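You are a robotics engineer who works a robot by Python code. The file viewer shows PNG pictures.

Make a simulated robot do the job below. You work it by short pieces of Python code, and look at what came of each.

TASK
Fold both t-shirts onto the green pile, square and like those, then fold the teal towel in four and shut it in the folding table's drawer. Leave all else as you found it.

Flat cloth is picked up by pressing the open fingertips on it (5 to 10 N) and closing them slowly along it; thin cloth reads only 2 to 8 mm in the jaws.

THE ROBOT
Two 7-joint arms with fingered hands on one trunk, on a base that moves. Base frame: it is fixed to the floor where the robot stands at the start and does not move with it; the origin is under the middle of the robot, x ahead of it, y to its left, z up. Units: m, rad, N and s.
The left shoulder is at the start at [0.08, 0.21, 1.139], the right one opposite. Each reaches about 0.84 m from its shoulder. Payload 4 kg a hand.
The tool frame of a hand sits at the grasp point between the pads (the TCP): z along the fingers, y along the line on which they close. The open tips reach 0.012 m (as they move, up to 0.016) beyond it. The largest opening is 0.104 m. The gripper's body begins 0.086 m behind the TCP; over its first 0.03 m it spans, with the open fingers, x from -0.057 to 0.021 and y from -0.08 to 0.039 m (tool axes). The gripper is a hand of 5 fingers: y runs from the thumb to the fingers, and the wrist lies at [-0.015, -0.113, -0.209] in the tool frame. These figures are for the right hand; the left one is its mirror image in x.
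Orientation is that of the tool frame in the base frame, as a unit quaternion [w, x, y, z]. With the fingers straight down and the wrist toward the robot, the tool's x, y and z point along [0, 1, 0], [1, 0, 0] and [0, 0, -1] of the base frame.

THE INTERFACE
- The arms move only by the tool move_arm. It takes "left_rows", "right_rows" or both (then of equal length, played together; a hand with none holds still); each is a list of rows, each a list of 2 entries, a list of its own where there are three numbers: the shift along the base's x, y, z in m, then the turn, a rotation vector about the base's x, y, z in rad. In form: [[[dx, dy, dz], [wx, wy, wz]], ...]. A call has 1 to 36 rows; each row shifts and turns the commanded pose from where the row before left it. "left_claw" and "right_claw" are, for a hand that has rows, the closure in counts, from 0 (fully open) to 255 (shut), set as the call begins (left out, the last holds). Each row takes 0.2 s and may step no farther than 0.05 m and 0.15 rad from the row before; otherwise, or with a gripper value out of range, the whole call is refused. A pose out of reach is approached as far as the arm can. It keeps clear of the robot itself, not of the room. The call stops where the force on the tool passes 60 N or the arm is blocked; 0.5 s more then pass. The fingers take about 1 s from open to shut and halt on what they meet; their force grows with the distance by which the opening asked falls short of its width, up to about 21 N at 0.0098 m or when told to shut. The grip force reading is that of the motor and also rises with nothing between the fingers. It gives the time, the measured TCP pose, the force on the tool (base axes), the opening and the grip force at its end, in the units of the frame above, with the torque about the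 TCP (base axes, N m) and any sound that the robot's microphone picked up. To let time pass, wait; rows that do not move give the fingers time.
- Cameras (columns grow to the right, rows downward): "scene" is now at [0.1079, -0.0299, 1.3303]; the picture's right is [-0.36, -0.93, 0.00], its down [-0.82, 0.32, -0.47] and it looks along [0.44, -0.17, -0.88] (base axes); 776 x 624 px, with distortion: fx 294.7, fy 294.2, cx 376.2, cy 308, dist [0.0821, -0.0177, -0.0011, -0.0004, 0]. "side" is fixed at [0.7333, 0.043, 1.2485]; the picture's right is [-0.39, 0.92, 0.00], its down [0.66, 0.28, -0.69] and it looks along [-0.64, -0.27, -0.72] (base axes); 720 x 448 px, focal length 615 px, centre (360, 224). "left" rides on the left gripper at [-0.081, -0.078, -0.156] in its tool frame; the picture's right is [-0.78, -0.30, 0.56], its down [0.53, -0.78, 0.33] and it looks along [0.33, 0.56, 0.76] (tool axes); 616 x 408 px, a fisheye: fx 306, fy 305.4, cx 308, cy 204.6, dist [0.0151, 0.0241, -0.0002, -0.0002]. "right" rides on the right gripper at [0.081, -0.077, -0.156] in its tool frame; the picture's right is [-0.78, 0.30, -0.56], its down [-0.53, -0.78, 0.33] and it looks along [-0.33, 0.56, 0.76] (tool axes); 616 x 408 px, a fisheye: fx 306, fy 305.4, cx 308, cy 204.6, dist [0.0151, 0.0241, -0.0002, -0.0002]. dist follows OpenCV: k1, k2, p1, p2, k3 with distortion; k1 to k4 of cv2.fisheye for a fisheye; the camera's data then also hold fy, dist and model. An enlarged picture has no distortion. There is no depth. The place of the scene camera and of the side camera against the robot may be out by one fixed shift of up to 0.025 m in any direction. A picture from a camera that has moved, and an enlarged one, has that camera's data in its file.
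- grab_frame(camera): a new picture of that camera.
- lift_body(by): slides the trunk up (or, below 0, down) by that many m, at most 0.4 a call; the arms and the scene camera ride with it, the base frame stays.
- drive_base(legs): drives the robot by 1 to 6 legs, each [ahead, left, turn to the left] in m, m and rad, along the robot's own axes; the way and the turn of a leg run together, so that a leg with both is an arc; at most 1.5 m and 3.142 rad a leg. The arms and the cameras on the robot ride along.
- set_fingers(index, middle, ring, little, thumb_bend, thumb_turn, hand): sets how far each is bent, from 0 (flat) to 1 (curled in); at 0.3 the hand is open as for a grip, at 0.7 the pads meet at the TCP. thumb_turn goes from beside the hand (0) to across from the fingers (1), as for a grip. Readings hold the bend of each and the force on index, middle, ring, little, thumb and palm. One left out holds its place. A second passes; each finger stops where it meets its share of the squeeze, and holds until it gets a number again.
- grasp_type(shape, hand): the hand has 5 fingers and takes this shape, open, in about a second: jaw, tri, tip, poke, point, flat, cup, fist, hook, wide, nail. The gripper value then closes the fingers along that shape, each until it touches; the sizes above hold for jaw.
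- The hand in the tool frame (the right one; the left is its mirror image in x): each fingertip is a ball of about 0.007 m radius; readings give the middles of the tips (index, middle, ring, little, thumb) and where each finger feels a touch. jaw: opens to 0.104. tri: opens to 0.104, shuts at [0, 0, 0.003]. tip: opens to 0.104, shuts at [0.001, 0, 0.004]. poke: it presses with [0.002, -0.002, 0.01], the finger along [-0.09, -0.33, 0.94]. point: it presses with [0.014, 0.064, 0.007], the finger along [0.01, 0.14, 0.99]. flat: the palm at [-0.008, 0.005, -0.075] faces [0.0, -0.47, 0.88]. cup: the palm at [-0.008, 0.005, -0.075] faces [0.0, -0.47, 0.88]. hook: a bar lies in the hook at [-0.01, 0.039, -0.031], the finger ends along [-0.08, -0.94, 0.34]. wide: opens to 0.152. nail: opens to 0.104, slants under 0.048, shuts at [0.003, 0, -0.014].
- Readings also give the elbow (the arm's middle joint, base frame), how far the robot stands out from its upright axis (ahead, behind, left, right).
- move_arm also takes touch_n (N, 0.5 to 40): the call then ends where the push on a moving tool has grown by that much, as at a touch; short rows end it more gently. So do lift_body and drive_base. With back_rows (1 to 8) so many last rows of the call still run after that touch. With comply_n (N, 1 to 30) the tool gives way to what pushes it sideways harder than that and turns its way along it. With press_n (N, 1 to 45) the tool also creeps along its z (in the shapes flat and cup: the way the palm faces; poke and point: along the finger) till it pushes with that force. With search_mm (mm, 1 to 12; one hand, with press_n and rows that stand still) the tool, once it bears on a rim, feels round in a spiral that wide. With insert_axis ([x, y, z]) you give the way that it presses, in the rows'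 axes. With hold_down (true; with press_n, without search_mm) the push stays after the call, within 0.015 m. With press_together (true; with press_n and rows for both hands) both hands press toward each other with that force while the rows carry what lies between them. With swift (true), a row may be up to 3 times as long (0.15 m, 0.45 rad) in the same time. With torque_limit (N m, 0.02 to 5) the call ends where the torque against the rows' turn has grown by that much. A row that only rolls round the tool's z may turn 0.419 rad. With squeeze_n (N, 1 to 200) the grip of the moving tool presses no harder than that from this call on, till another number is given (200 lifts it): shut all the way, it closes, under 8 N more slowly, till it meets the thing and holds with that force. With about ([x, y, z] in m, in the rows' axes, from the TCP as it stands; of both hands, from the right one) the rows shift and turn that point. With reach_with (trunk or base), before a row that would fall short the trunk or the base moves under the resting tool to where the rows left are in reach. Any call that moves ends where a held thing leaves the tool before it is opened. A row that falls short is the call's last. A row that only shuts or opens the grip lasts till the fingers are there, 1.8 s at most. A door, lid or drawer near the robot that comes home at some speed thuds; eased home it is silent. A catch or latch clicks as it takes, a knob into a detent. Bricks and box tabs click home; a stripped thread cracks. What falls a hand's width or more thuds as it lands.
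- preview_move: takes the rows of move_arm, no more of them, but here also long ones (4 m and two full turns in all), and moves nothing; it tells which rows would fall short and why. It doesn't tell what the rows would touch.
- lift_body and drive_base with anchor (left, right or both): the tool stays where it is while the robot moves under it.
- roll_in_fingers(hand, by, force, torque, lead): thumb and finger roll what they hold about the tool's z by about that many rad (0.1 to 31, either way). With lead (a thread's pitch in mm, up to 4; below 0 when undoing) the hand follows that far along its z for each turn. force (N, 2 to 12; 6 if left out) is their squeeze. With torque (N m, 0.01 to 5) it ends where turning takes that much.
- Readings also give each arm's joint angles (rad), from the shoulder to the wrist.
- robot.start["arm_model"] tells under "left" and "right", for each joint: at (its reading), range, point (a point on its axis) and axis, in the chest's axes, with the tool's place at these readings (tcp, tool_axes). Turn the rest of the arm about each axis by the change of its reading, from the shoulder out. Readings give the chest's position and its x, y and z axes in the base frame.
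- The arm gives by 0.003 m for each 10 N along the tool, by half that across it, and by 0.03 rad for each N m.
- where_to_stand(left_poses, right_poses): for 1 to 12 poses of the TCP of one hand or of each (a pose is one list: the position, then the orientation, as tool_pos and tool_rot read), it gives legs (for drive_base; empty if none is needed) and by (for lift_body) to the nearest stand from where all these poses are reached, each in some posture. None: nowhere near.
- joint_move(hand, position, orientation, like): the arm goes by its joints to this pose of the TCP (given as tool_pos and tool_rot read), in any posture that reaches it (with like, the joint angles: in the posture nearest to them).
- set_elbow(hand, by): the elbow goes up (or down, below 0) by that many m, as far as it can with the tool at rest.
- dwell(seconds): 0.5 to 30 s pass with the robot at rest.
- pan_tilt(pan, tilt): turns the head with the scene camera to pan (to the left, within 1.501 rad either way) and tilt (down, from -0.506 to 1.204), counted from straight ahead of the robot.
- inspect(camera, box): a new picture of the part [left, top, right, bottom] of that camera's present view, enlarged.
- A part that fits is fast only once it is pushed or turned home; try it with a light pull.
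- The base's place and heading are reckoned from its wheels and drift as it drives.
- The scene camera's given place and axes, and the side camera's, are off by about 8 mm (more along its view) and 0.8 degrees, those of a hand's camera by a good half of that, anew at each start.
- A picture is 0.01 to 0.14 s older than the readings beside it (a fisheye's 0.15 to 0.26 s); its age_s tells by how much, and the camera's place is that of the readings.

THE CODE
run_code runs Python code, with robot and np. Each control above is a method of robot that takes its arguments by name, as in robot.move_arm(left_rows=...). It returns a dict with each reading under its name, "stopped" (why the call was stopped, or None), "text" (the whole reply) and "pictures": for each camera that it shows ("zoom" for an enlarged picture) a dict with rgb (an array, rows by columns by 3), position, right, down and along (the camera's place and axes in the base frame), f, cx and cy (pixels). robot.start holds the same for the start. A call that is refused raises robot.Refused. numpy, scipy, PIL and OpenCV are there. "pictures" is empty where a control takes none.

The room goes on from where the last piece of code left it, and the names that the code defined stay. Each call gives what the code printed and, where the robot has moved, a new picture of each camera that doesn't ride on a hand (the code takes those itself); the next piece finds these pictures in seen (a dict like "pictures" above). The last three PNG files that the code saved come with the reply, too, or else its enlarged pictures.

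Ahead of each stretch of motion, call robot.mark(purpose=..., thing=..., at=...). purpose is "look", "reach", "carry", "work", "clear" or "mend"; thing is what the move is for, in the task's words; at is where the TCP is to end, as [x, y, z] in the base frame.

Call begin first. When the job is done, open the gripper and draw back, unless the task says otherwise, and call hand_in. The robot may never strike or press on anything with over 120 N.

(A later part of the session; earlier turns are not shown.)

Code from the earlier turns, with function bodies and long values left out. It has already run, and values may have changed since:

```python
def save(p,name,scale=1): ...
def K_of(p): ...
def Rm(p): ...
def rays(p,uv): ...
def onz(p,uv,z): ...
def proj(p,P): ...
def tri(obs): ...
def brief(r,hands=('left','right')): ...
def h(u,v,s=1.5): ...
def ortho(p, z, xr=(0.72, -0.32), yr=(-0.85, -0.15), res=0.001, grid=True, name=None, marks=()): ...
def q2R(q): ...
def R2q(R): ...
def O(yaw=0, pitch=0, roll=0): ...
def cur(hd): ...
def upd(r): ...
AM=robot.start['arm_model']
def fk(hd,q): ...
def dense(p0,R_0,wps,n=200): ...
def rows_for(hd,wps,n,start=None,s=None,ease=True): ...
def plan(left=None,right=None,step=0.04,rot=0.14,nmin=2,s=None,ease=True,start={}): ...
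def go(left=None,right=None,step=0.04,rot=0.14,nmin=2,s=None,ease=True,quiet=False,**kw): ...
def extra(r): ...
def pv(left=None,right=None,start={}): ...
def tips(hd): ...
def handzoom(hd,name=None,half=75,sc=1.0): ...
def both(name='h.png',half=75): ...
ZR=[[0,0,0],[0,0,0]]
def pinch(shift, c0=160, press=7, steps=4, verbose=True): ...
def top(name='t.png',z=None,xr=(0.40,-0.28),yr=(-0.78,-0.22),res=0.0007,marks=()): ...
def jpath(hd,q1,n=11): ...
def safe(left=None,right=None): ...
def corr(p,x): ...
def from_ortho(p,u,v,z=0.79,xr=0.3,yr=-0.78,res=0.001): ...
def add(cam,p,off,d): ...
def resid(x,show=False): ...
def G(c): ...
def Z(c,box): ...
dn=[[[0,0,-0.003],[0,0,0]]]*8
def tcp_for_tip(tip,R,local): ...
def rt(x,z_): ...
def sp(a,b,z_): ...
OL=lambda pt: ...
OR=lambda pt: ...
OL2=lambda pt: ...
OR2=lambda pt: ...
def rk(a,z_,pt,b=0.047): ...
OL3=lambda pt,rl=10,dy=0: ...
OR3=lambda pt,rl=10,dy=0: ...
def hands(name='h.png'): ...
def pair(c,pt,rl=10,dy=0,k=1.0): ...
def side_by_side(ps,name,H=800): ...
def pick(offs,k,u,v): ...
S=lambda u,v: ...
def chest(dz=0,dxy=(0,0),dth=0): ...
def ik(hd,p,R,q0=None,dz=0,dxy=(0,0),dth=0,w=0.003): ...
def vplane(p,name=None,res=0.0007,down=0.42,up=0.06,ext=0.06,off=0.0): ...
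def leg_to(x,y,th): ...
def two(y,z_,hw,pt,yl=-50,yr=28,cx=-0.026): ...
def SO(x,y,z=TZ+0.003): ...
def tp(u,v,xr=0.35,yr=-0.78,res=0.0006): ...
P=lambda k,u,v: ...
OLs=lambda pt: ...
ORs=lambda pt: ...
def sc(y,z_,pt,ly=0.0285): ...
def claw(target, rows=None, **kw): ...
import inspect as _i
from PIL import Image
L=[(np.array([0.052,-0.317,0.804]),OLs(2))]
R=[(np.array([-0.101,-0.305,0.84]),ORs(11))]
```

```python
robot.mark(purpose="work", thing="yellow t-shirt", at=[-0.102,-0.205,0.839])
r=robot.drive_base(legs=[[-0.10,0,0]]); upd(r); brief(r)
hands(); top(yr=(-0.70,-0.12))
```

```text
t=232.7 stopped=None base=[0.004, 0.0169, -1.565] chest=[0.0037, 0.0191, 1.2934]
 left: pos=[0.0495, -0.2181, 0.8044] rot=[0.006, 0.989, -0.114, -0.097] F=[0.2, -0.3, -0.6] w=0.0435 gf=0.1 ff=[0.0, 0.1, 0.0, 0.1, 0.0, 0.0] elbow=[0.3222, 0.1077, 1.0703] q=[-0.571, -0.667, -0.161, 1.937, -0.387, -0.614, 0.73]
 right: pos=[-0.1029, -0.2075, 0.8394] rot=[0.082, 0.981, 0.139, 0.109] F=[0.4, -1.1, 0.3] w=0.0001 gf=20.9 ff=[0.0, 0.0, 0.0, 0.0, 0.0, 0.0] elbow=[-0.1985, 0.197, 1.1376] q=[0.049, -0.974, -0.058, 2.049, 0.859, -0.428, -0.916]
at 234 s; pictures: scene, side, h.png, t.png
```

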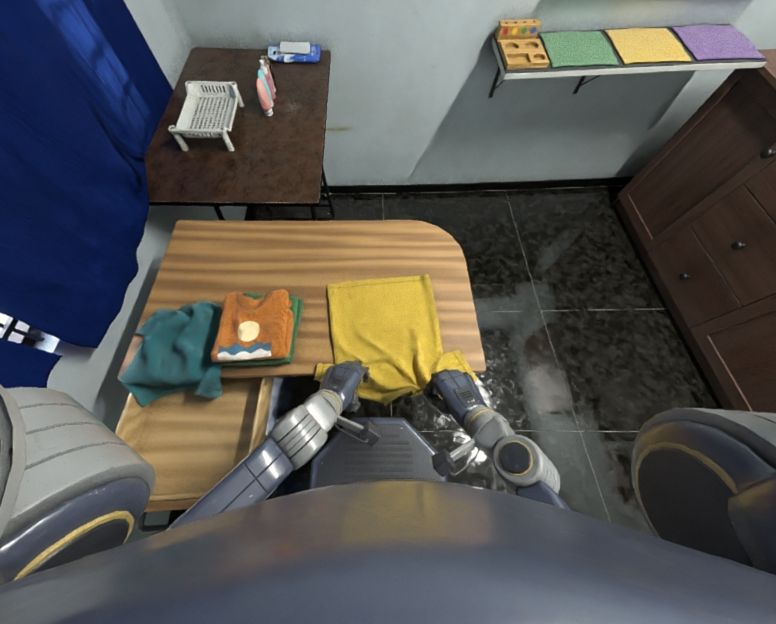

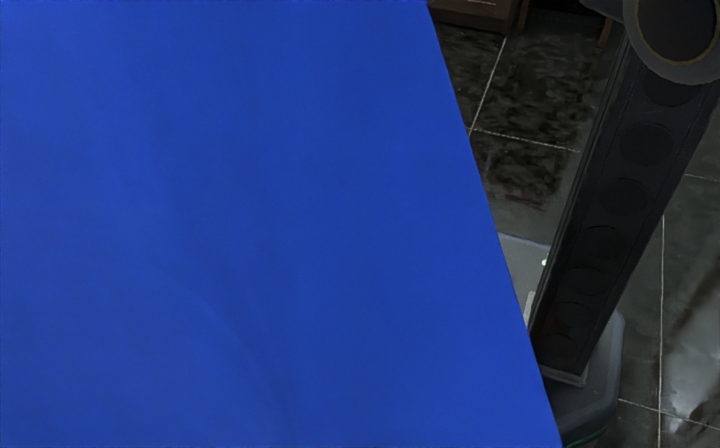

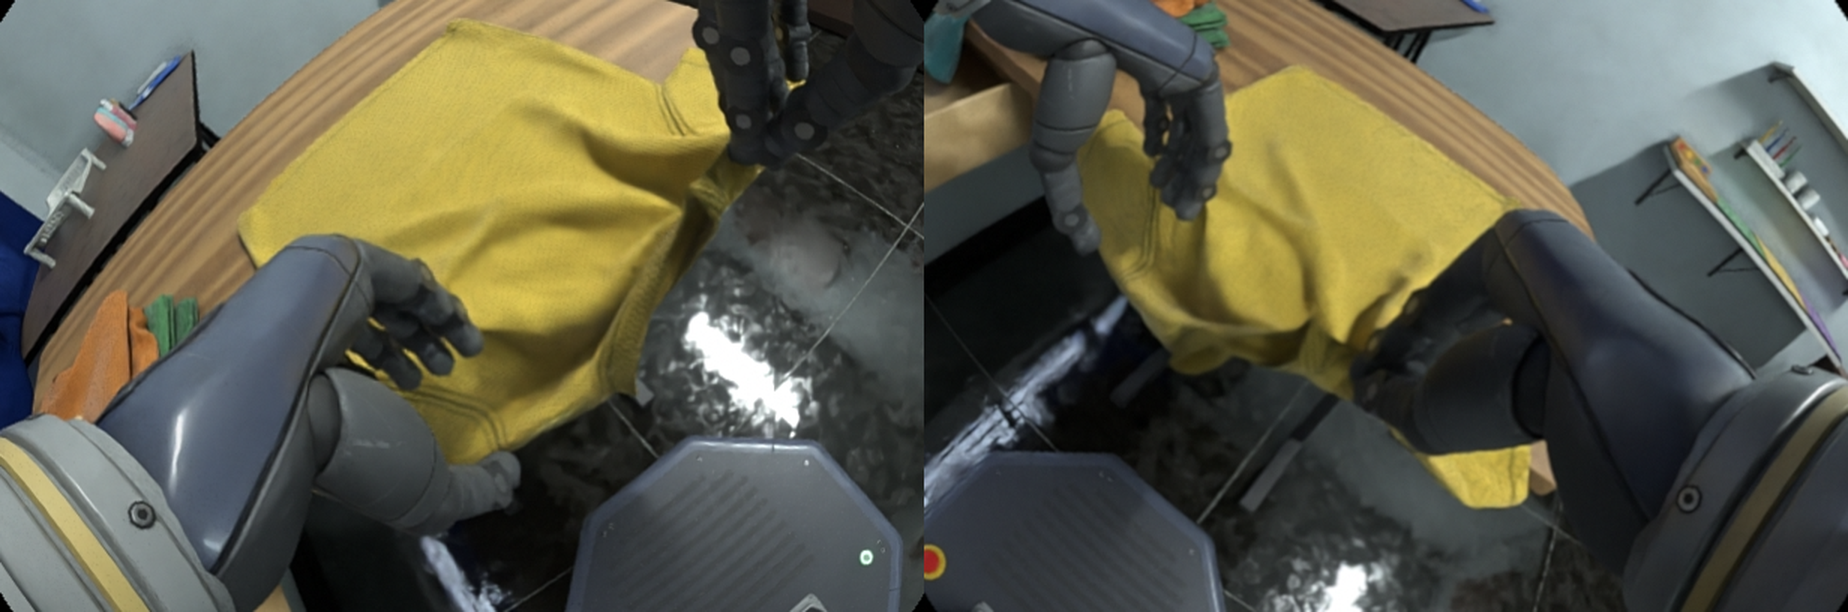

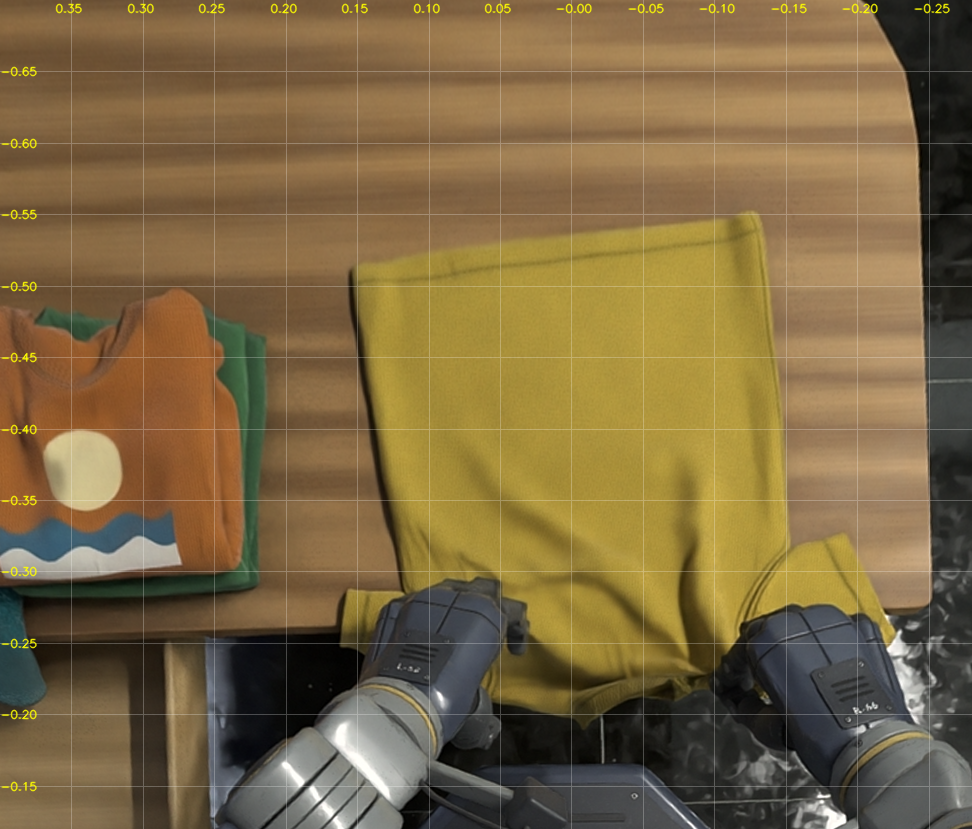

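```python
for yaw,pt in ((0,0),(0,8)):
    A_L=np.array([0.104,-0.474,0.796]);A_R=np.array([-0.097,-0.501,0.796])
    L=[(np.array([0.06,-0.25,0.86]),OLs(2)),(A_L+[0,0,0.04],O(-4,pt,0)),(A_L,O(-4,pt,0)),(np.array([0.081,-0.638,0.796]),O(-10,pt,0))]
    R=[(np.array([-0.10,-0.25,0.87]),ORs(8)),(A_R+[0,0,0.04],O(12,pt,0)),(A_R,O(12,pt,0)),(np.array([-0.122,-0.644,0.796]),O(6,pt,0))]
    print(pt,safe(L,R)); pv(L,R)
print(OLs(0).as_matrix().round(2)); print(O(0,0,0).as_matrix().round(2)); print(O(-10,0,0).as_matrix().round(2))
```

```text
0 True
every row is in reach
left fingertips at the last pose, as now bent (base frame): [[0.071, -0.665, 0.792], [0.088, -0.668, 0.792], [0.104, -0.671, 0.796], [0.119, -0.676, 0.808], [0.088, -0.608, 0.793]]
right fingertips at the last pose, as now bent (base frame): [[-0.115, -0.647, 0.792], [-0.131, -0.646, 0.791], [-0.149, -0.647, 0.796], [-0.164, -0.651, 0.808], [-0.121, -0.64, 0.794]]
8 True
every row is in reach
left fingertips at the last pose, as now bent (base frame): [[0.071, -0.665, 0.796], [0.088, -0.668, 0.796], [0.104, -0.67, 0.8], [0.12, -0.674, 0.812], [0.088, -0.609, 0.789]]
right fingertips at the last pose, as now bent (base frame): [[-0.115, -0.647, 0.793], [-0.131, -0.647, 0.792], [-0.149, -0.647, 0.796], [-0.164, -0.649, 0.809], [-0.121, -0.64, 0.794]]
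[[ 0.96 -0.22 -0.19]
 [-0.22 -0.97  0.04]
 [-0.19  0.   -0.98]]
[[ 1.  0.  0.]
 [ 0. -1.  0.]
 [ 0.  0. -1.]]
[[ 0.98 -0.17  0.  ]
 [-0.17 -0.98 -0.  ]
 [ 0.    0.   -1.  ]]
at 234 s; pictures: scene, side
```

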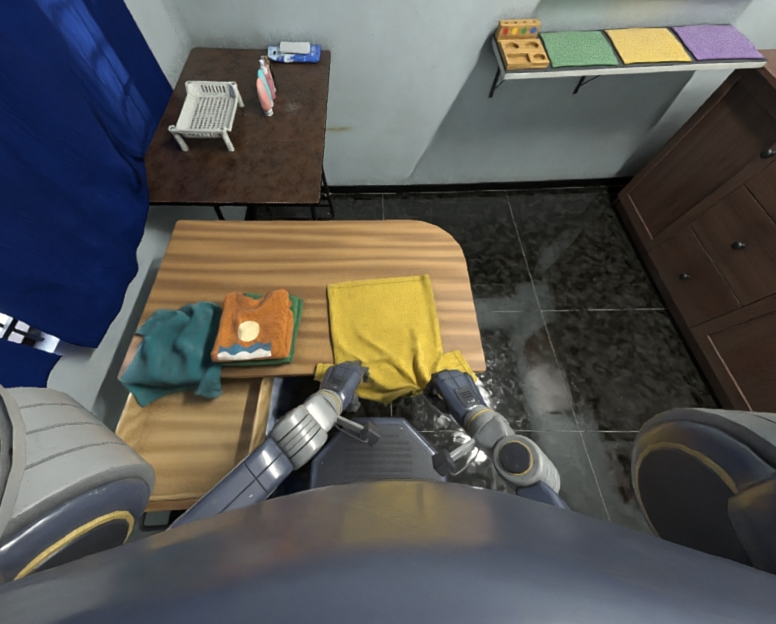

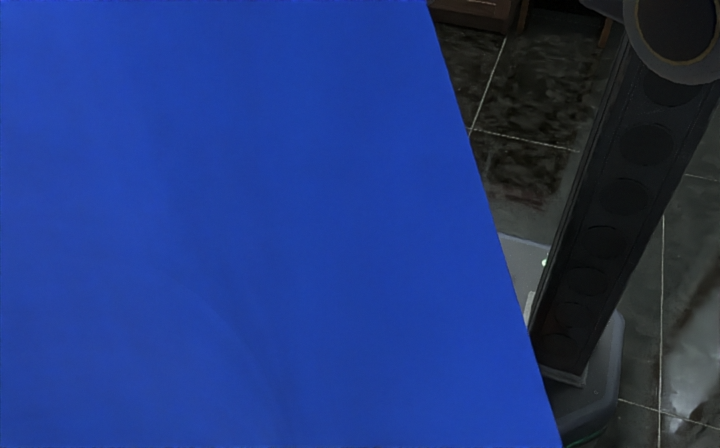

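```python
robot.mark(purpose="reach", thing="yellow t-shirt", at=[0.104,-0.474,0.795])
A_L=np.array([0.104,-0.474,0.801]);A_R=np.array([-0.097,-0.501,0.801])
L=[(np.array([0.055,-0.235,0.84]),OLs(2)),(np.array([0.085,-0.38,0.85]),O(-8,0,0)),(A_L+[0,0.004,0.02],O(-4,0,0)),(A_L,O(-4,0,0))]
R=[(np.array([-0.103,-0.203,0.832]),ORs(11)),(np.array([-0.103,-0.198,0.82]),ORs(11)),(np.array([-0.103,-0.197,0.81]),ORs(11)),(np.array([-0.103,-0.197,0.805]),ORs(11))]
print(safe(L,R))
r=go(L,R,left_claw=160,quiet=True)
r=upd(robot.move_arm(left_rows=dn,touch_n=2.5)); brief(r,['left'])
robot.mark(purpose="reach", thing="yellow t-shirt", at=[-0.097,-0.501,0.795])
r=go(None,[(np.array([-0.103,-0.19,0.82]),ORs(11))],nmin=3,right_claw=160,quiet=True)
hands()
R=[(np.array([-0.103,-0.22,0.85]),ORs(8)),(np.array([-0.10,-0.40,0.85]),O(17,0,0)),(A_R+[0,0.004,0.02],O(20,0,0)),(A_R,O(20,0,0))]
print(safe(None,R))
```

```text
True
   > left joints allow a turn about the tool's z of: [2.618, -2.443]
   > right joints allow a turn about the tool's z of: [0.349, -3.665]
t=238.8 stopped=stopped in row 5 (left hand): the force on the tool changed by as much as was asked; the commanded pose now lies on the row's line, as far along as the tool got base=[0.004, 0.0168, -1.565] chest=[0.0016, 0.0175, 1.2943]
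 left: pos=[0.105, -0.4733, 0.7933] rot=[-0.001, 0.999, -0.033, -0.001] F=[0.5, -0.3, 2.4] w=0.0366 gf=0.1 ff=[0.1, 0.1, 0.0, 0.0, 0.0, 0.1] elbow=[0.2029, -0.0698, 0.9911] q=[-0.476, 0.113, 0.218, 1.428, -0.164, -0.908, 0.237]
   > right joints allow a turn about the tool's z of: [0.349, -3.84]
True
at 242 s; pictures: scene, side, h.png
```

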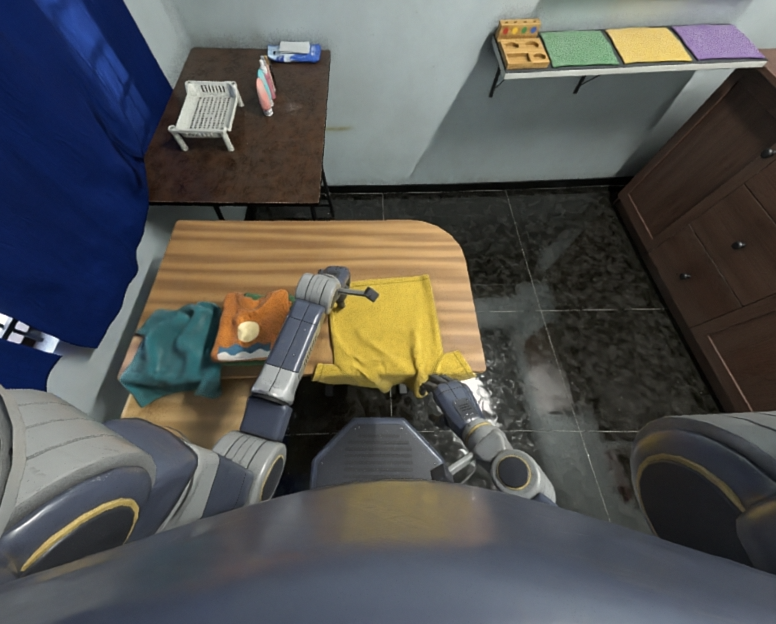

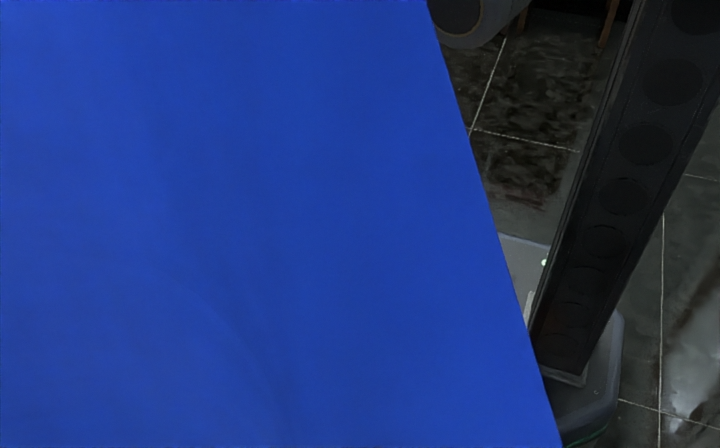

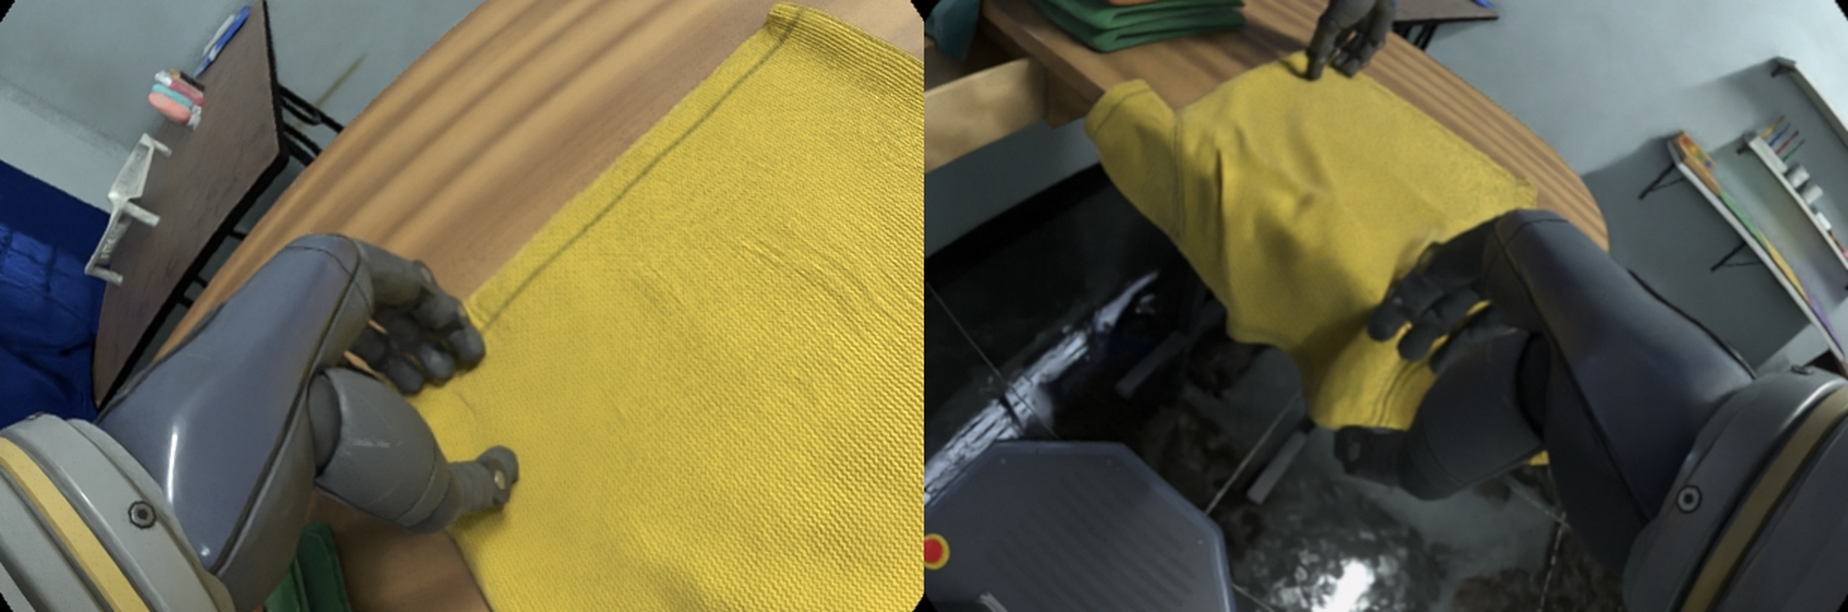

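```python
r=go(None,R,quiet=True)
r=upd(robot.move_arm(right_rows=dn,touch_n=2.5)); brief(r,['right'])
robot.mark(purpose="work", thing="yellow t-shirt", at=[-0.122,-0.644,0.794])
r=upd(robot.move_arm(left_rows=[ZR]*2,right_rows=[ZR]*2,press_n=4))
pl,_=cur('left'); pr,_=cur('right')
L=[(np.array([0.081,-0.638,pl[2]]),O(-10,0,0))]
R=[(np.array([-0.1225,-0.644,pr[2]]),O(14,0,0))]
r=go(L,R,step=0.018,press_n=4)
hands(); top()
```

```text
> right joints allow a turn about the tool's z of: [2.443, -1.92]
t=247.0 stopped=stopped in row 4 (right hand): the force on the tool changed by as much as was asked; the commanded pose now lies on the row's line, as far along as the tool got base=[0.004, 0.0168, -1.565] chest=[0.0014, 0.0168, 1.294]
 right: pos=[-0.0982, -0.5024, 0.794] rot=[0.001, 0.985, 0.172, -0.001] F=[-0.6, 0.5, 1.7] w=0.0388 gf=0.0 ff=[0.0, 0.0, 0.0, 0.1, 0.1, 0.0] elbow=[-0.2369, -0.1109, 1.001] q=[0.375, 0.241, -0.679, 1.333, 0.192, -0.873, -0.072]
rows 12
t=250.8 stopped=None base=[0.004, 0.0168, -1.565] chest=[0.0012, 0.0165, 1.2939]
 left: pos=[0.0806, -0.6371, 0.7942] rot=[-0.003, 0.996, -0.087, 0.001] F=[-0.7, 0.8, 3.6] w=0.0339 gf=0.1 ff=[0.0, 0.0, 0.0, 0.0, 0.1, 0.1] elbow=[0.1589, -0.2366, 1.0531] q=[-0.284, 0.719, 0.208, 0.623, -0.12, -0.691, -0.033]
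 right: pos=[-0.1222, -0.6437, 0.7939] rot=[-0.002, 0.992, 0.125, 0.0] F=[0.7, 0.4, 3.0] w=0.0377 gf=0.0 ff=[0.0, 0.0, 0.1, 0.0, 0.0, 0.1] elbow=[-0.2421, -0.251, 1.0604] q=[0.126, 0.745, -0.592, 0.646, 0.415, -0.675, -0.023]
   > left joints allow a turn about the tool's z of: [0.698, -0.873]
   > right joints allow a turn about the tool's z of: [1.047, -0.524]
at 251 s; pictures: scene, side, h.png, t.png
```

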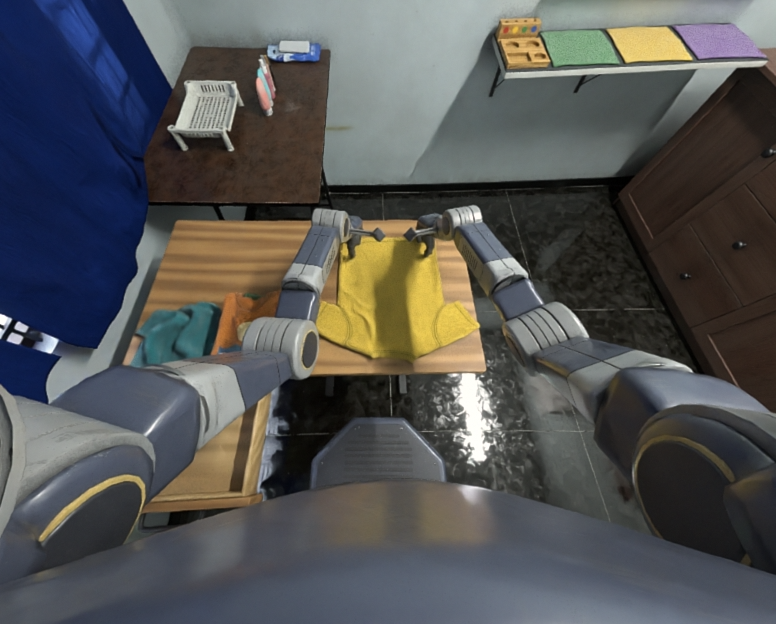

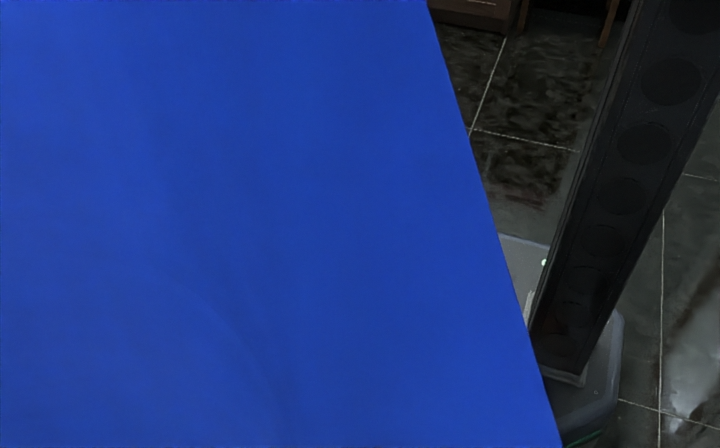

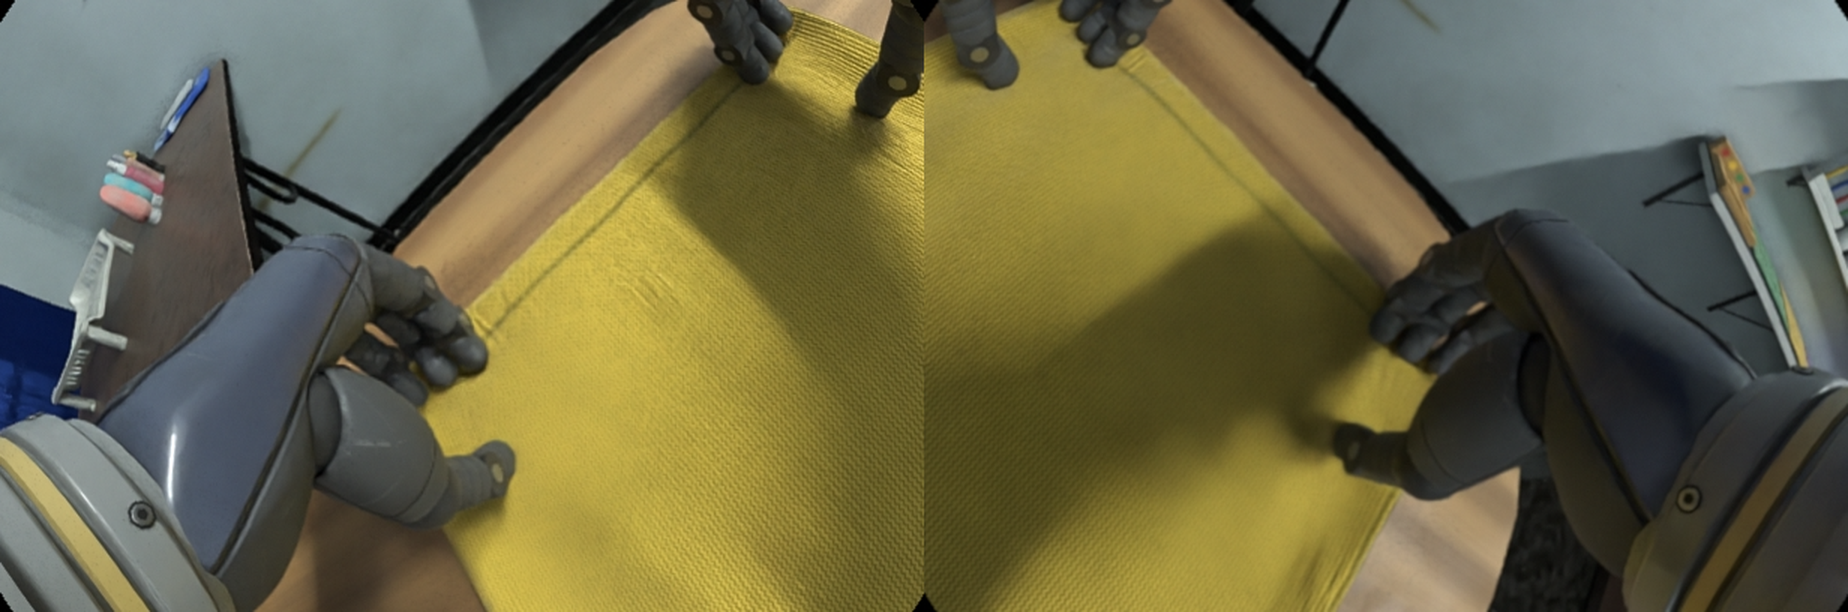

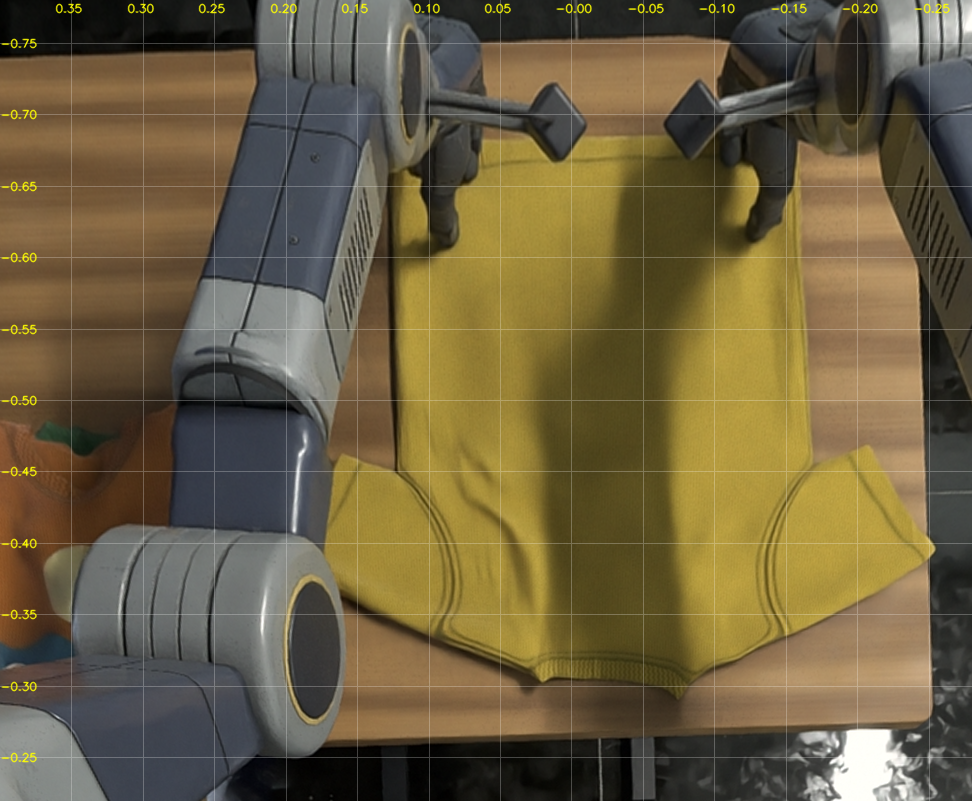

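```python
import linecache
ks=[k for k in linecache.cache if 'site-packages' not in k and '/lib/python' not in k]
print(ks)
print(pinch.__code__.co_filename, go.__code__.co_filename)
```

```text
['code0', 'code1', 'code2', 'code3', 'code4', 'code5', 'code6', 'code7', 'code8', 'code9', 'code10', 'code11', 'code12', 'code13', 'code14', 'code15', 'code16', 'code17', 'code18', 'code19', 'code20', 'code21', 'code22', 'code23', 'code24', 'code25', 'code26', 'code27', 'code28', 'code29', 'code30', 'code31', 'code32', 'code33', 'code34', 'code35', 'code36', 'code37', 'code38', 'code39', 'code40', 'code41', 'code42', 'code43', 'code44', 'code45', 'code46', 'code47', 'code48', 'code49', 'code50', 'code51', 'code52', 'code53', 'code54', 'code55', 'code56', 'code57', 'code58', 'code59', 'code60', 'code61', 'code62', 'code63', 'code64', 'code65', 'code66', 'code67', 'code68', 'code69', 'code70', 'code71', 'code72', 'code73', 'code74', 'code75', 'code76', 'code77', 'code78', 'code79', 'code80', 'code81', 'code82', 'code83', 'code84', 'code85', 'code86', 'code87', 'code88', 'code89', 'code90']
code17 code11
at 251 s; pictures: none, as the robot has not moved
```

```python
print(np.array(AM['left']['range']).round(2).tolist()); print(np.array(AM['right']['range']).round(2).tolist())
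PL=[((-0.1295,-0.65,0.794),O(-90)),((-0.072,-0.65,0.82),O(-90,22)),((0.0,-0.65,0.81),O(-90,-12)),((0.16,-0.415,0.794),O(-90)),((-0.01,-0.415,0.82),O(-90,-30)),((-0.1,-0.415,0.81),O(-90,5))]
PR=[((-0.206,-0.418,0.794),O(90)),((-0.037,-0.418,0.82),O(90,-30)),((0.06,-0.418,0.81),O(90,5)),((0.091,-0.648,0.794),O(90)),((0.033,-0.648,0.82),O(90,22)),((-0.04,-0.648,0.81),O(90,-12))]
for dy,dz in ((-0.10,0),(-0.10,-0.05),(-0.08,-0.08)):
    print('dy',dy,'dz',dz)
    for hd,PP in (('left',PL),('right',PR)):
        q0=None
        for p,R_ in PP:
            q0,e,el,wr=ik(hd,p,R_,q0=q0,dz=dz,dxy=(0,dy)); print('  ',hd,p,q0.round(2),round(e,4),el.round(2))
```

```text
[[-1.87, 1.87], [-1.15, 2.16], [-2.57, 2.57], [0.03, 2.57], [-2.86, 2.86], [-2.01, 2.01], [-3.0, 3.0]]
[[-1.87, 1.87], [-1.15, 2.16], [-2.57, 2.57], [0.03, 2.57], [-2.86, 2.86], [-2.01, 2.01], [-3.0, 3.0]]
dy -0.1 dz 0
   left (-0.1295, -0.65, 0.794) [-0.46  1.05  0.5   0.06  0.26 -0.89 -1.56] 0.0197 [ 0.09 -0.38  1.13]
   left (-0.072, -0.65, 0.82) [-0.23  0.99  0.71  0.06  0.48 -1.14 -1.98] 0.0064 [ 0.15 -0.39  1.12]
   left (0.0, -0.65, 0.81) [-0.37  0.96  0.43  0.34  0.09 -1.22 -1.51] 0.0001 [ 0.12 -0.38  1.11]
   left (0.16, -0.415, 0.794) [-0.29 -0.01  0.5   1.55  0.64 -1.67 -1.77] 0.0001 [ 0.21 -0.14  0.99]
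   left (-0.01, -0.415, 0.82) [-0.81  0.27  0.13  1.44  0.06 -1.62 -0.89] 0.0001 [ 0.17 -0.2   1.  ]
   left (-0.1, -0.415, 0.81) [-0.78  0.15  0.22  1.4   0.62 -1.19 -1.15] 0.0001 [ 0.19 -0.18  0.99]
   right (-0.206, -0.418, 0.794) [ 0.61  0.04 -0.21  1.5   0.61 -1.77 -1.9 ] 0.0002 [-0.21 -0.15  0.99]
   right (-0.037, -0.418, 0.82) [-0.05  0.19 -0.62  1.55  0.21 -1.63 -0.88] 0.0001 [-0.22 -0.21  1.  ]
   right (0.06, -0.418, 0.81) [ 0.02  0.08 -0.52  1.48  0.71 -1.23 -1.19] 0.0001 [-0.22 -0.17  0.99]
   right (0.091, -0.648, 0.794) [-0.34  1.04 -0.26  0.06  0.99 -0.96 -1.6 ] 0.006 [-0.13 -0.4   1.12]
   right (0.033, -0.648, 0.82) [-0.1   0.95 -0.07  0.1   1.2  -1.22 -1.98] 0.0001 [-0.18 -0.39  1.1 ]
   right (-0.04, -0.648, 0.81) [-0.09  0.86 -0.35  0.51  0.71 -1.26 -1.42] 0.0001 [-0.19 -0.38  1.08]
dy -0.1 dz -0.05
   left (-0.1295, -0.65, 0.794) [-0.45  1.13  0.48  0.06  0.23 -1.01 -1.49] 0.0042 [ 0.09 -0.39  1.1 ]
   left (-0.072, -0.65, 0.82) [-0.33  0.94  0.68  0.36  0.51 -1.33 -1.82] 0.0001 [ 0.13 -0.38  1.05]
   left (0.0, -0.65, 0.81) [-0.41  0.93  0.43  0.57  0.1  -1.4  -1.45] 0.0 [ 0.11 -0.37  1.05]
   left (0.16, -0.415, 0.794) [-0.31  0.01  0.53  1.7   0.64 -1.81 -1.67] 0.0001 [ 0.21 -0.14  0.94]
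   left (-0.01, -0.415, 0.82) [-0.82  0.31  0.14  1.55  0.05 -1.79 -0.88] 0.0001 [ 0.16 -0.21  0.95]
   left (-0.1, -0.415, 0.81) [-0.81  0.18  0.24  1.55  0.58 -1.33 -1.05] 0.0001 [ 0.19 -0.18  0.95]
   right (-0.206, -0.418, 0.794) [ 0.63  0.06 -0.24  1.65  0.65 -1.9  -1.8 ] 0.0002 [-0.21 -0.16  0.94]
   right (-0.037, -0.418, 0.82) [-0.05  0.25 -0.62  1.67  0.25 -1.79 -0.84] 0.0001 [-0.22 -0.22  0.95]
   right (0.06, -0.418, 0.81) [ 0.02  0.11 -0.52  1.63  0.69 -1.35 -1.07] 0.0 [-0.22 -0.18  0.94]
   right (0.091, -0.648, 0.794) [-0.29  0.98 -0.33  0.35  0.94 -1.12 -1.4 ] 0.0004 [-0.14 -0.39  1.06]
   right (0.033, -0.648, 0.82) [-0.06  0.83 -0.15  0.5   1.18 -1.32 -1.72] 0.0 [-0.2  -0.37  1.03]
   right (-0.04, -0.648, 0.81) [-0.04  0.86 -0.4   0.7   0.72 -1.4  -1.31] 0.0001 [-0.2  -0.38  1.03]
dy -0.08 dz -0.08
   left (-0.1295, -0.65, 0.794) [-0.44  1.19  0.47  0.06  0.22 -1.04 -1.46] 0.0081 [ 0.09 -0.38  1.08]
   left (-0.072, -0.65, 0.82) [-0.3   1.03  0.68  0.3   0.48 -1.34 -1.79] 0.0001 [ 0.13 -0.37  1.04]
   left (0.0, -0.65, 0.81) [-0.38  1.03  0.4   0.49  0.09 -1.42 -1.44] 0.0 [ 0.12 -0.37  1.04]
   left (0.16, -0.415, 0.794) [-0.3   0.11  0.55  1.71  0.6  -1.92 -1.64] 0.0001 [ 0.2  -0.15  0.91]
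   left (-0.01, -0.415, 0.82) [-0.8   0.4   0.16  1.55  0.04 -1.87 -0.92] 0.0001 [ 0.14 -0.21  0.93]
   left (-0.1, -0.415, 0.81) [-0.8   0.26  0.29  1.56  0.56 -1.44 -1.04] 0.0 [ 0.17 -0.18  0.92]
   right (-0.206, -0.418, 0.794) [ 0.71  0.15 -0.37  1.66  0.72 -1.95 -1.68] 0.0002 [-0.23 -0.16  0.91]
   right (-0.037, -0.418, 0.82) [ 0.    0.37 -0.69  1.67  0.34 -1.86 -0.79] 0.0001 [-0.22 -0.24  0.93]
   right (0.06, -0.418, 0.81) [ 0.05  0.21 -0.57  1.64  0.74 -1.42 -1.  ] 0.0 [-0.22 -0.19  0.92]
   right (0.091, -0.648, 0.794) [-0.29  1.08 -0.36  0.26  0.98 -1.14 -1.41] 0.0005 [-0.14 -0.39  1.06]
   right (0.033, -0.648, 0.82) [-0.06  0.92 -0.18  0.45  1.2  -1.34 -1.68] 0.0 [-0.2  -0.37  1.02]
   right (-0.04, -0.648, 0.81) [-0.04  0.96 -0.44  0.63  0.78 -1.42 -1.3 ] 0.0001 [-0.2  -0.38  1.03]
at 251 s; pictures: none, as the robot has not moved
```

```python
robot.mark(purpose="reach", thing="yellow t-shirt", at=[-0.206,-0.418,0.794])
L=[((0.075,-0.625,0.84),O(-16)),((-0.01,-0.575,0.885),O(-55,0,3)),((-0.108,-0.546,0.90),O(-90,0,6))]
Rr=[((-0.127,-0.625,0.84),O(20)),((-0.17,-0.47,0.885),O(55)),((-0.186,-0.314,0.90),O(90))]
if safe(L,Rr):
    r=go(L,Rr,s=[0,.2,.6,1],step=0.045)
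    lg=leg_to(-0.015,-0.087,-1.565); print(lg)
    r=upd(robot.drive_base(legs=[lg])); 
    r=upd(robot.lift_body(by=-0.05)); brief(r)
    a,b=hands(); q=top()
    Image.fromarray(np.hstack([ortho(p_,0.786,xr=(-0.03,-0.29),yr=(-0.73,-0.28),res=0.0006) for p_ in (a,b)])).save('a.png')
```

```text
rows 16
t=254.8 stopped=None base=[0.004, 0.0168, -1.565] chest=[0.0021, 0.0155, 1.2941]
 left: pos=[-0.1065, -0.5477, 0.8972] rot=[0.038, 0.706, -0.706, 0.034] F=[-1.2, -0.4, -0.2] w=0.0367 gf=0.1 ff=[0.0, 0.0, 0.1, 0.0, 0.0, 0.0] elbow=[0.1279, -0.2645, 1.0897] q=[-0.408, 0.89, -0.007, 0.675, 0.59, -1.246, -1.3]
 right: pos=[-0.1865, -0.3152, 0.897] rot=[0.001, 0.709, 0.705, -0.001] F=[-1.0, -0.3, 0.2] w=0.0384 gf=0.0 ff=[0.0, 0.0, 0.1, 0.0, 0.0, 0.0] elbow=[-0.2221, -0.0584, 0.994] q=[0.986, 0.084, -0.677, 1.827, 0.742, -1.988, -1.592]
   > left joints allow a turn about the tool's z of: [0.349, -2.618]
   > right joints allow a turn about the tool's z of: [1.047, -3.142]
[0.10368812670717557, -0.019601336177840024, 0.0]
t=257.9 stopped=None base=[-0.0186, -0.086, -1.554] chest=[-0.018, -0.087, 1.2444]
 left: pos=[-0.1226, -0.6507, 0.8483] rot=[0.037, 0.707, -0.705, 0.034] F=[0.0, 0.5, -1.0] w=0.0367 gf=0.1 ff=[0.0, 0.1, 0.0, 0.1, 0.0, 0.0] elbow=[0.1097, -0.3659, 1.0404] q=[-0.41, 0.89, -0.002, 0.679, 0.586, -1.25, -1.3]
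 right: pos=[-0.2037, -0.4188, 0.8491] rot=[0.001, 0.708, 0.706, 0.0] F=[1.3, -0.1, 0.6] w=0.0384 gf=0.0 ff=[0.0, 0.0, 0.0, 0.0, 0.0, 0.0] elbow=[-0.2408, -0.1624, 0.9448] q=[0.99, 0.086, -0.684, 1.829, 0.744, -1.988, -1.588]
at 258 s; pictures: scene, side, h.png, t.png, a.png
```

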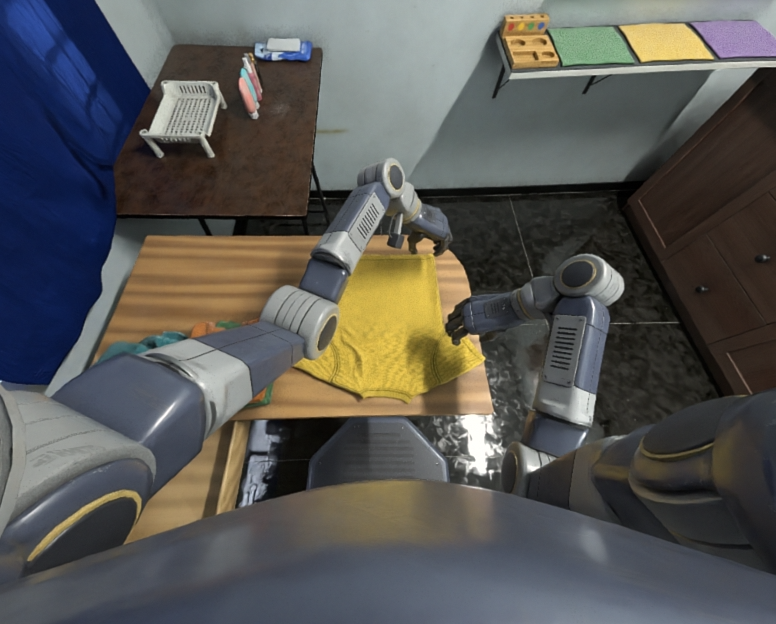

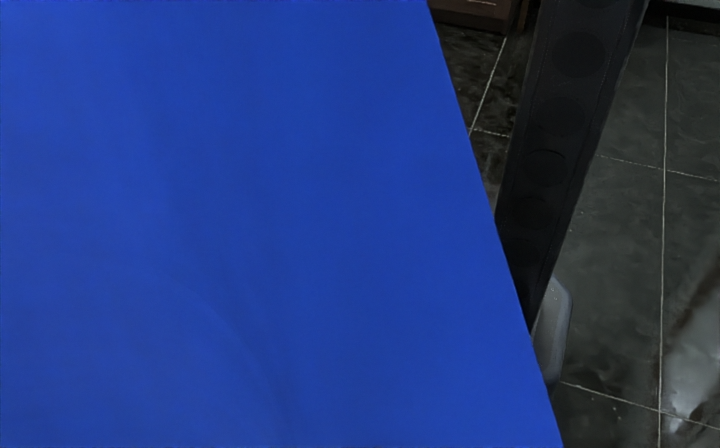

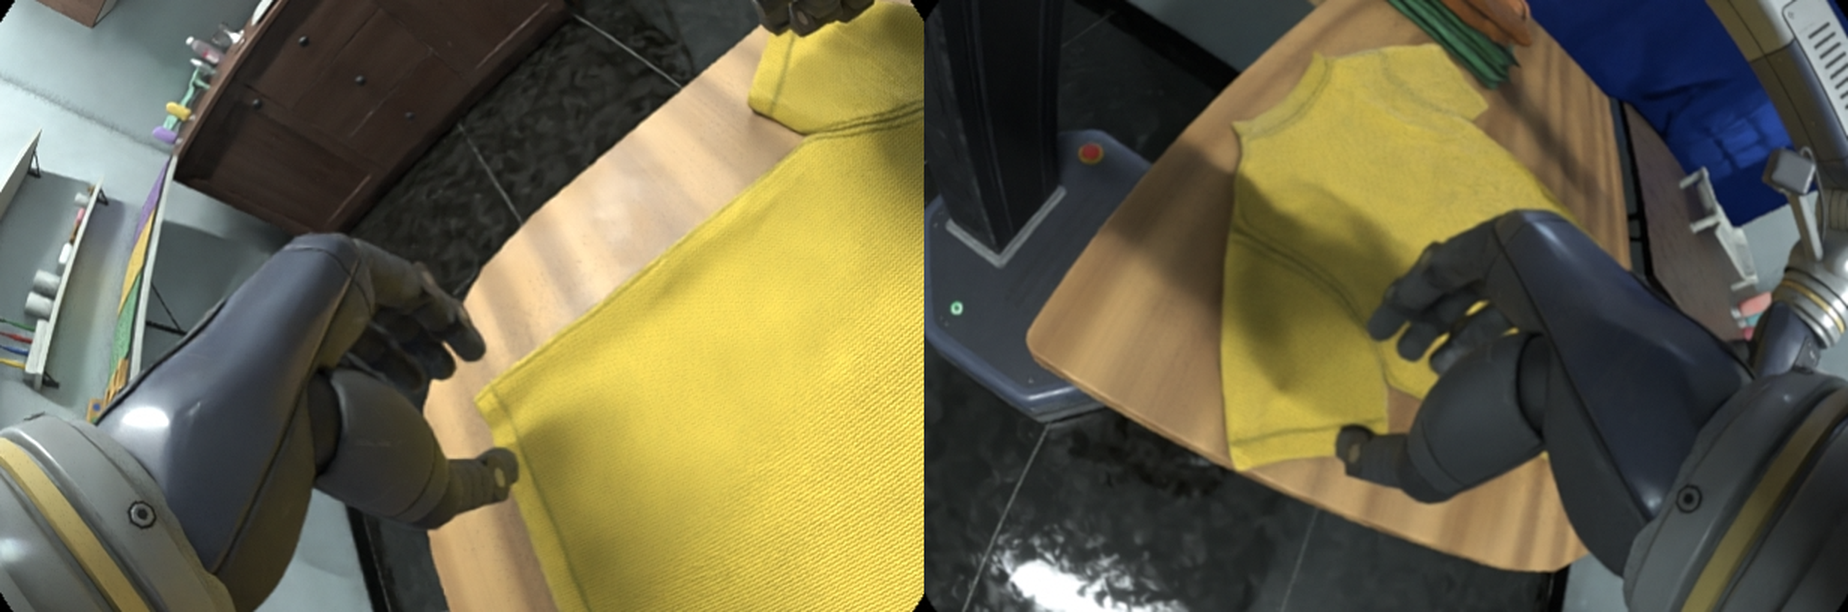

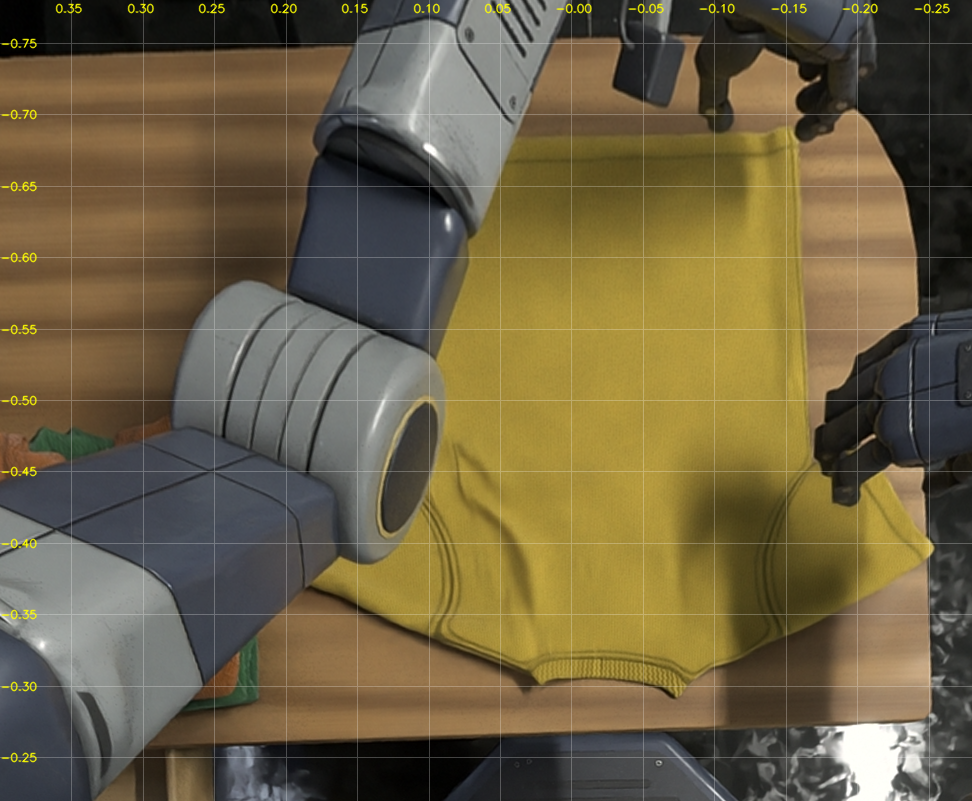

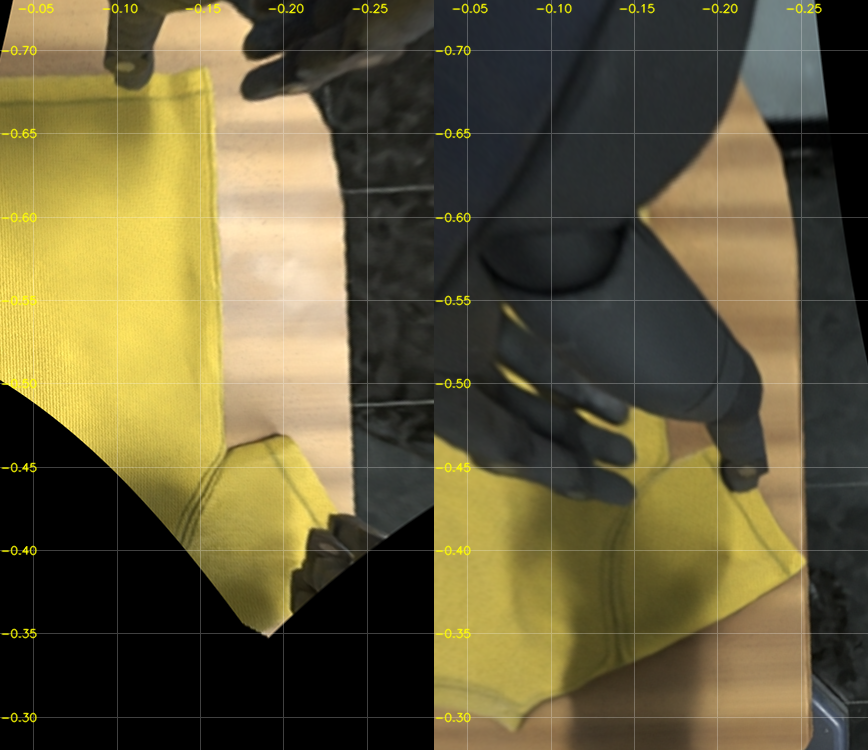

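```python
L=[((-0.1265,-0.651,0.803),O(-90,0,5))]; Rr=[((-0.2025,-0.417,0.803),O(90))]
if safe(L,Rr):
    r=go(L,Rr,step=0.025,quiet=True)
    r=upd(robot.move_arm(left_rows=dn,right_rows=dn,touch_n=2.5)); brief(r)
    both('a.png',half=90)
    robot.mark(purpose="work", thing="yellow t-shirt", at=[-0.186,-0.417,0.793])
    r=pinch({'left':(0.016,0),'right':(0.017,0)},c0=160,steps=3)
    both('b.png',half=90); top()
```

```text
> left joints allow a turn about the tool's z of: [0.175, -2.269]
   > right joints allow a turn about the tool's z of: [1.047, -3.316]
t=260.4 stopped=stopped in row 5 (right hand): the force on the tool changed by as much as was asked; the commanded pose now lies on the row's line, as far along as the tool got base=[-0.0186, -0.086, -1.554] chest=[-0.018, -0.087, 1.2444]
 left: pos=[-0.127, -0.6513, 0.7944] rot=[0.032, 0.707, -0.706, 0.032] F=[0.0, 0.2, 0.3] w=0.037 gf=0.0 ff=[0.0, 0.0, 0.0, 0.0, 0.0, 0.0] elbow=[0.1044, -0.3715, 1.0496] q=[-0.419, 0.925, 0.016, 0.438, 0.621, -1.093, -1.419]
 right: pos=[-0.2024, -0.4157, 0.7935] rot=[0.0, 0.708, 0.706, 0.0] F=[0.4, -0.2, 1.4] w=0.0384 gf=0.1 ff=[0.1, 0.1, 0.1, 0.0, 0.1, 0.1] elbow=[-0.2187, -0.1495, 0.943] q=[1.0, 0.009, -0.661, 1.698, 0.646, -1.869, -1.752]
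t=261.5 stopped=None base=[-0.0186, -0.086, -1.554] chest=[-0.0177, -0.0869, 1.2447]
 left: pos=[-0.1268, -0.6524, 0.7938] rot=[0.033, 0.708, -0.705, 0.03] F=[-0.2, 1.3, 5.6] w=0.0384 gf=0.1 ff=[0.0, 0.0, 0.1, 0.0, 0.0, 0.1] elbow=[0.1006, -0.3725, 1.0508] q=[-0.419, 0.941, 0.019, 0.403, 0.63, -1.077, -1.435]
 right: pos=[-0.2024, -0.4153, 0.7932] rot=[0.0, 0.709, 0.706, -0.003] F=[0.4, -0.3, 6.5] w=0.0363 gf=0.1 ff=[0.0, 0.1, 0.0, 0.0, 0.1, 0.0] elbow=[-0.2187, -0.1495, 0.943] q=[1.0, 0.009, -0.66, 1.696, 0.644, -1.866, -1.756]
   > left joints allow a turn about the tool's z of: [0.175, -2.269]
   > right joints allow a turn about the tool's z of: [1.222, -3.142]
191 262.4 None [('left', [-0.1232, -0.6516, 0.7913], [-1.2, 0.7, 5.7], 0.0242, 10.1, [0.1, 0.1, 0.0, 0.0, 0.0, 0.0]), ('right', [-0.1964, -0.4168, 0.7907], [0.6, -0.7, 2.8], 0.0242, 7.8, [0.0, 0.0, 0.0, 0.0, 0.0, 0.0])]
223 263.6 None [('left', [-0.1185, -0.651, 0.7916], [-1.9, 0.8, 6.2], 0.0124, 4.2, [0.0, 0.0, 0.1, 0.0, 0.1, 0.0]), ('right', [-0.1912, -0.4161, 0.7919], [-0.8, 0.1, 6.0], 0.0126, 5.7, [0.0, 0.1, 0.0, 0.0, 0.0, 0.0])]
255 264.8 None [('left', [-0.113, -0.6533, 0.7926], [-1.4, -0.5, 6.5], 0.0044, 21.4, [0.1, 0.0, 0.0, 0.1, 0.1, 0.0]), ('right', [-0.1866, -0.4157, 0.7926], [-1.9, 1.2, 7.3], 0.0055, 20.9, [0.0, 0.0, 0.0, 0.0, 0.0, 0.0])]
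at 265 s; pictures: scene, side, a.png, b.png, t.png
```

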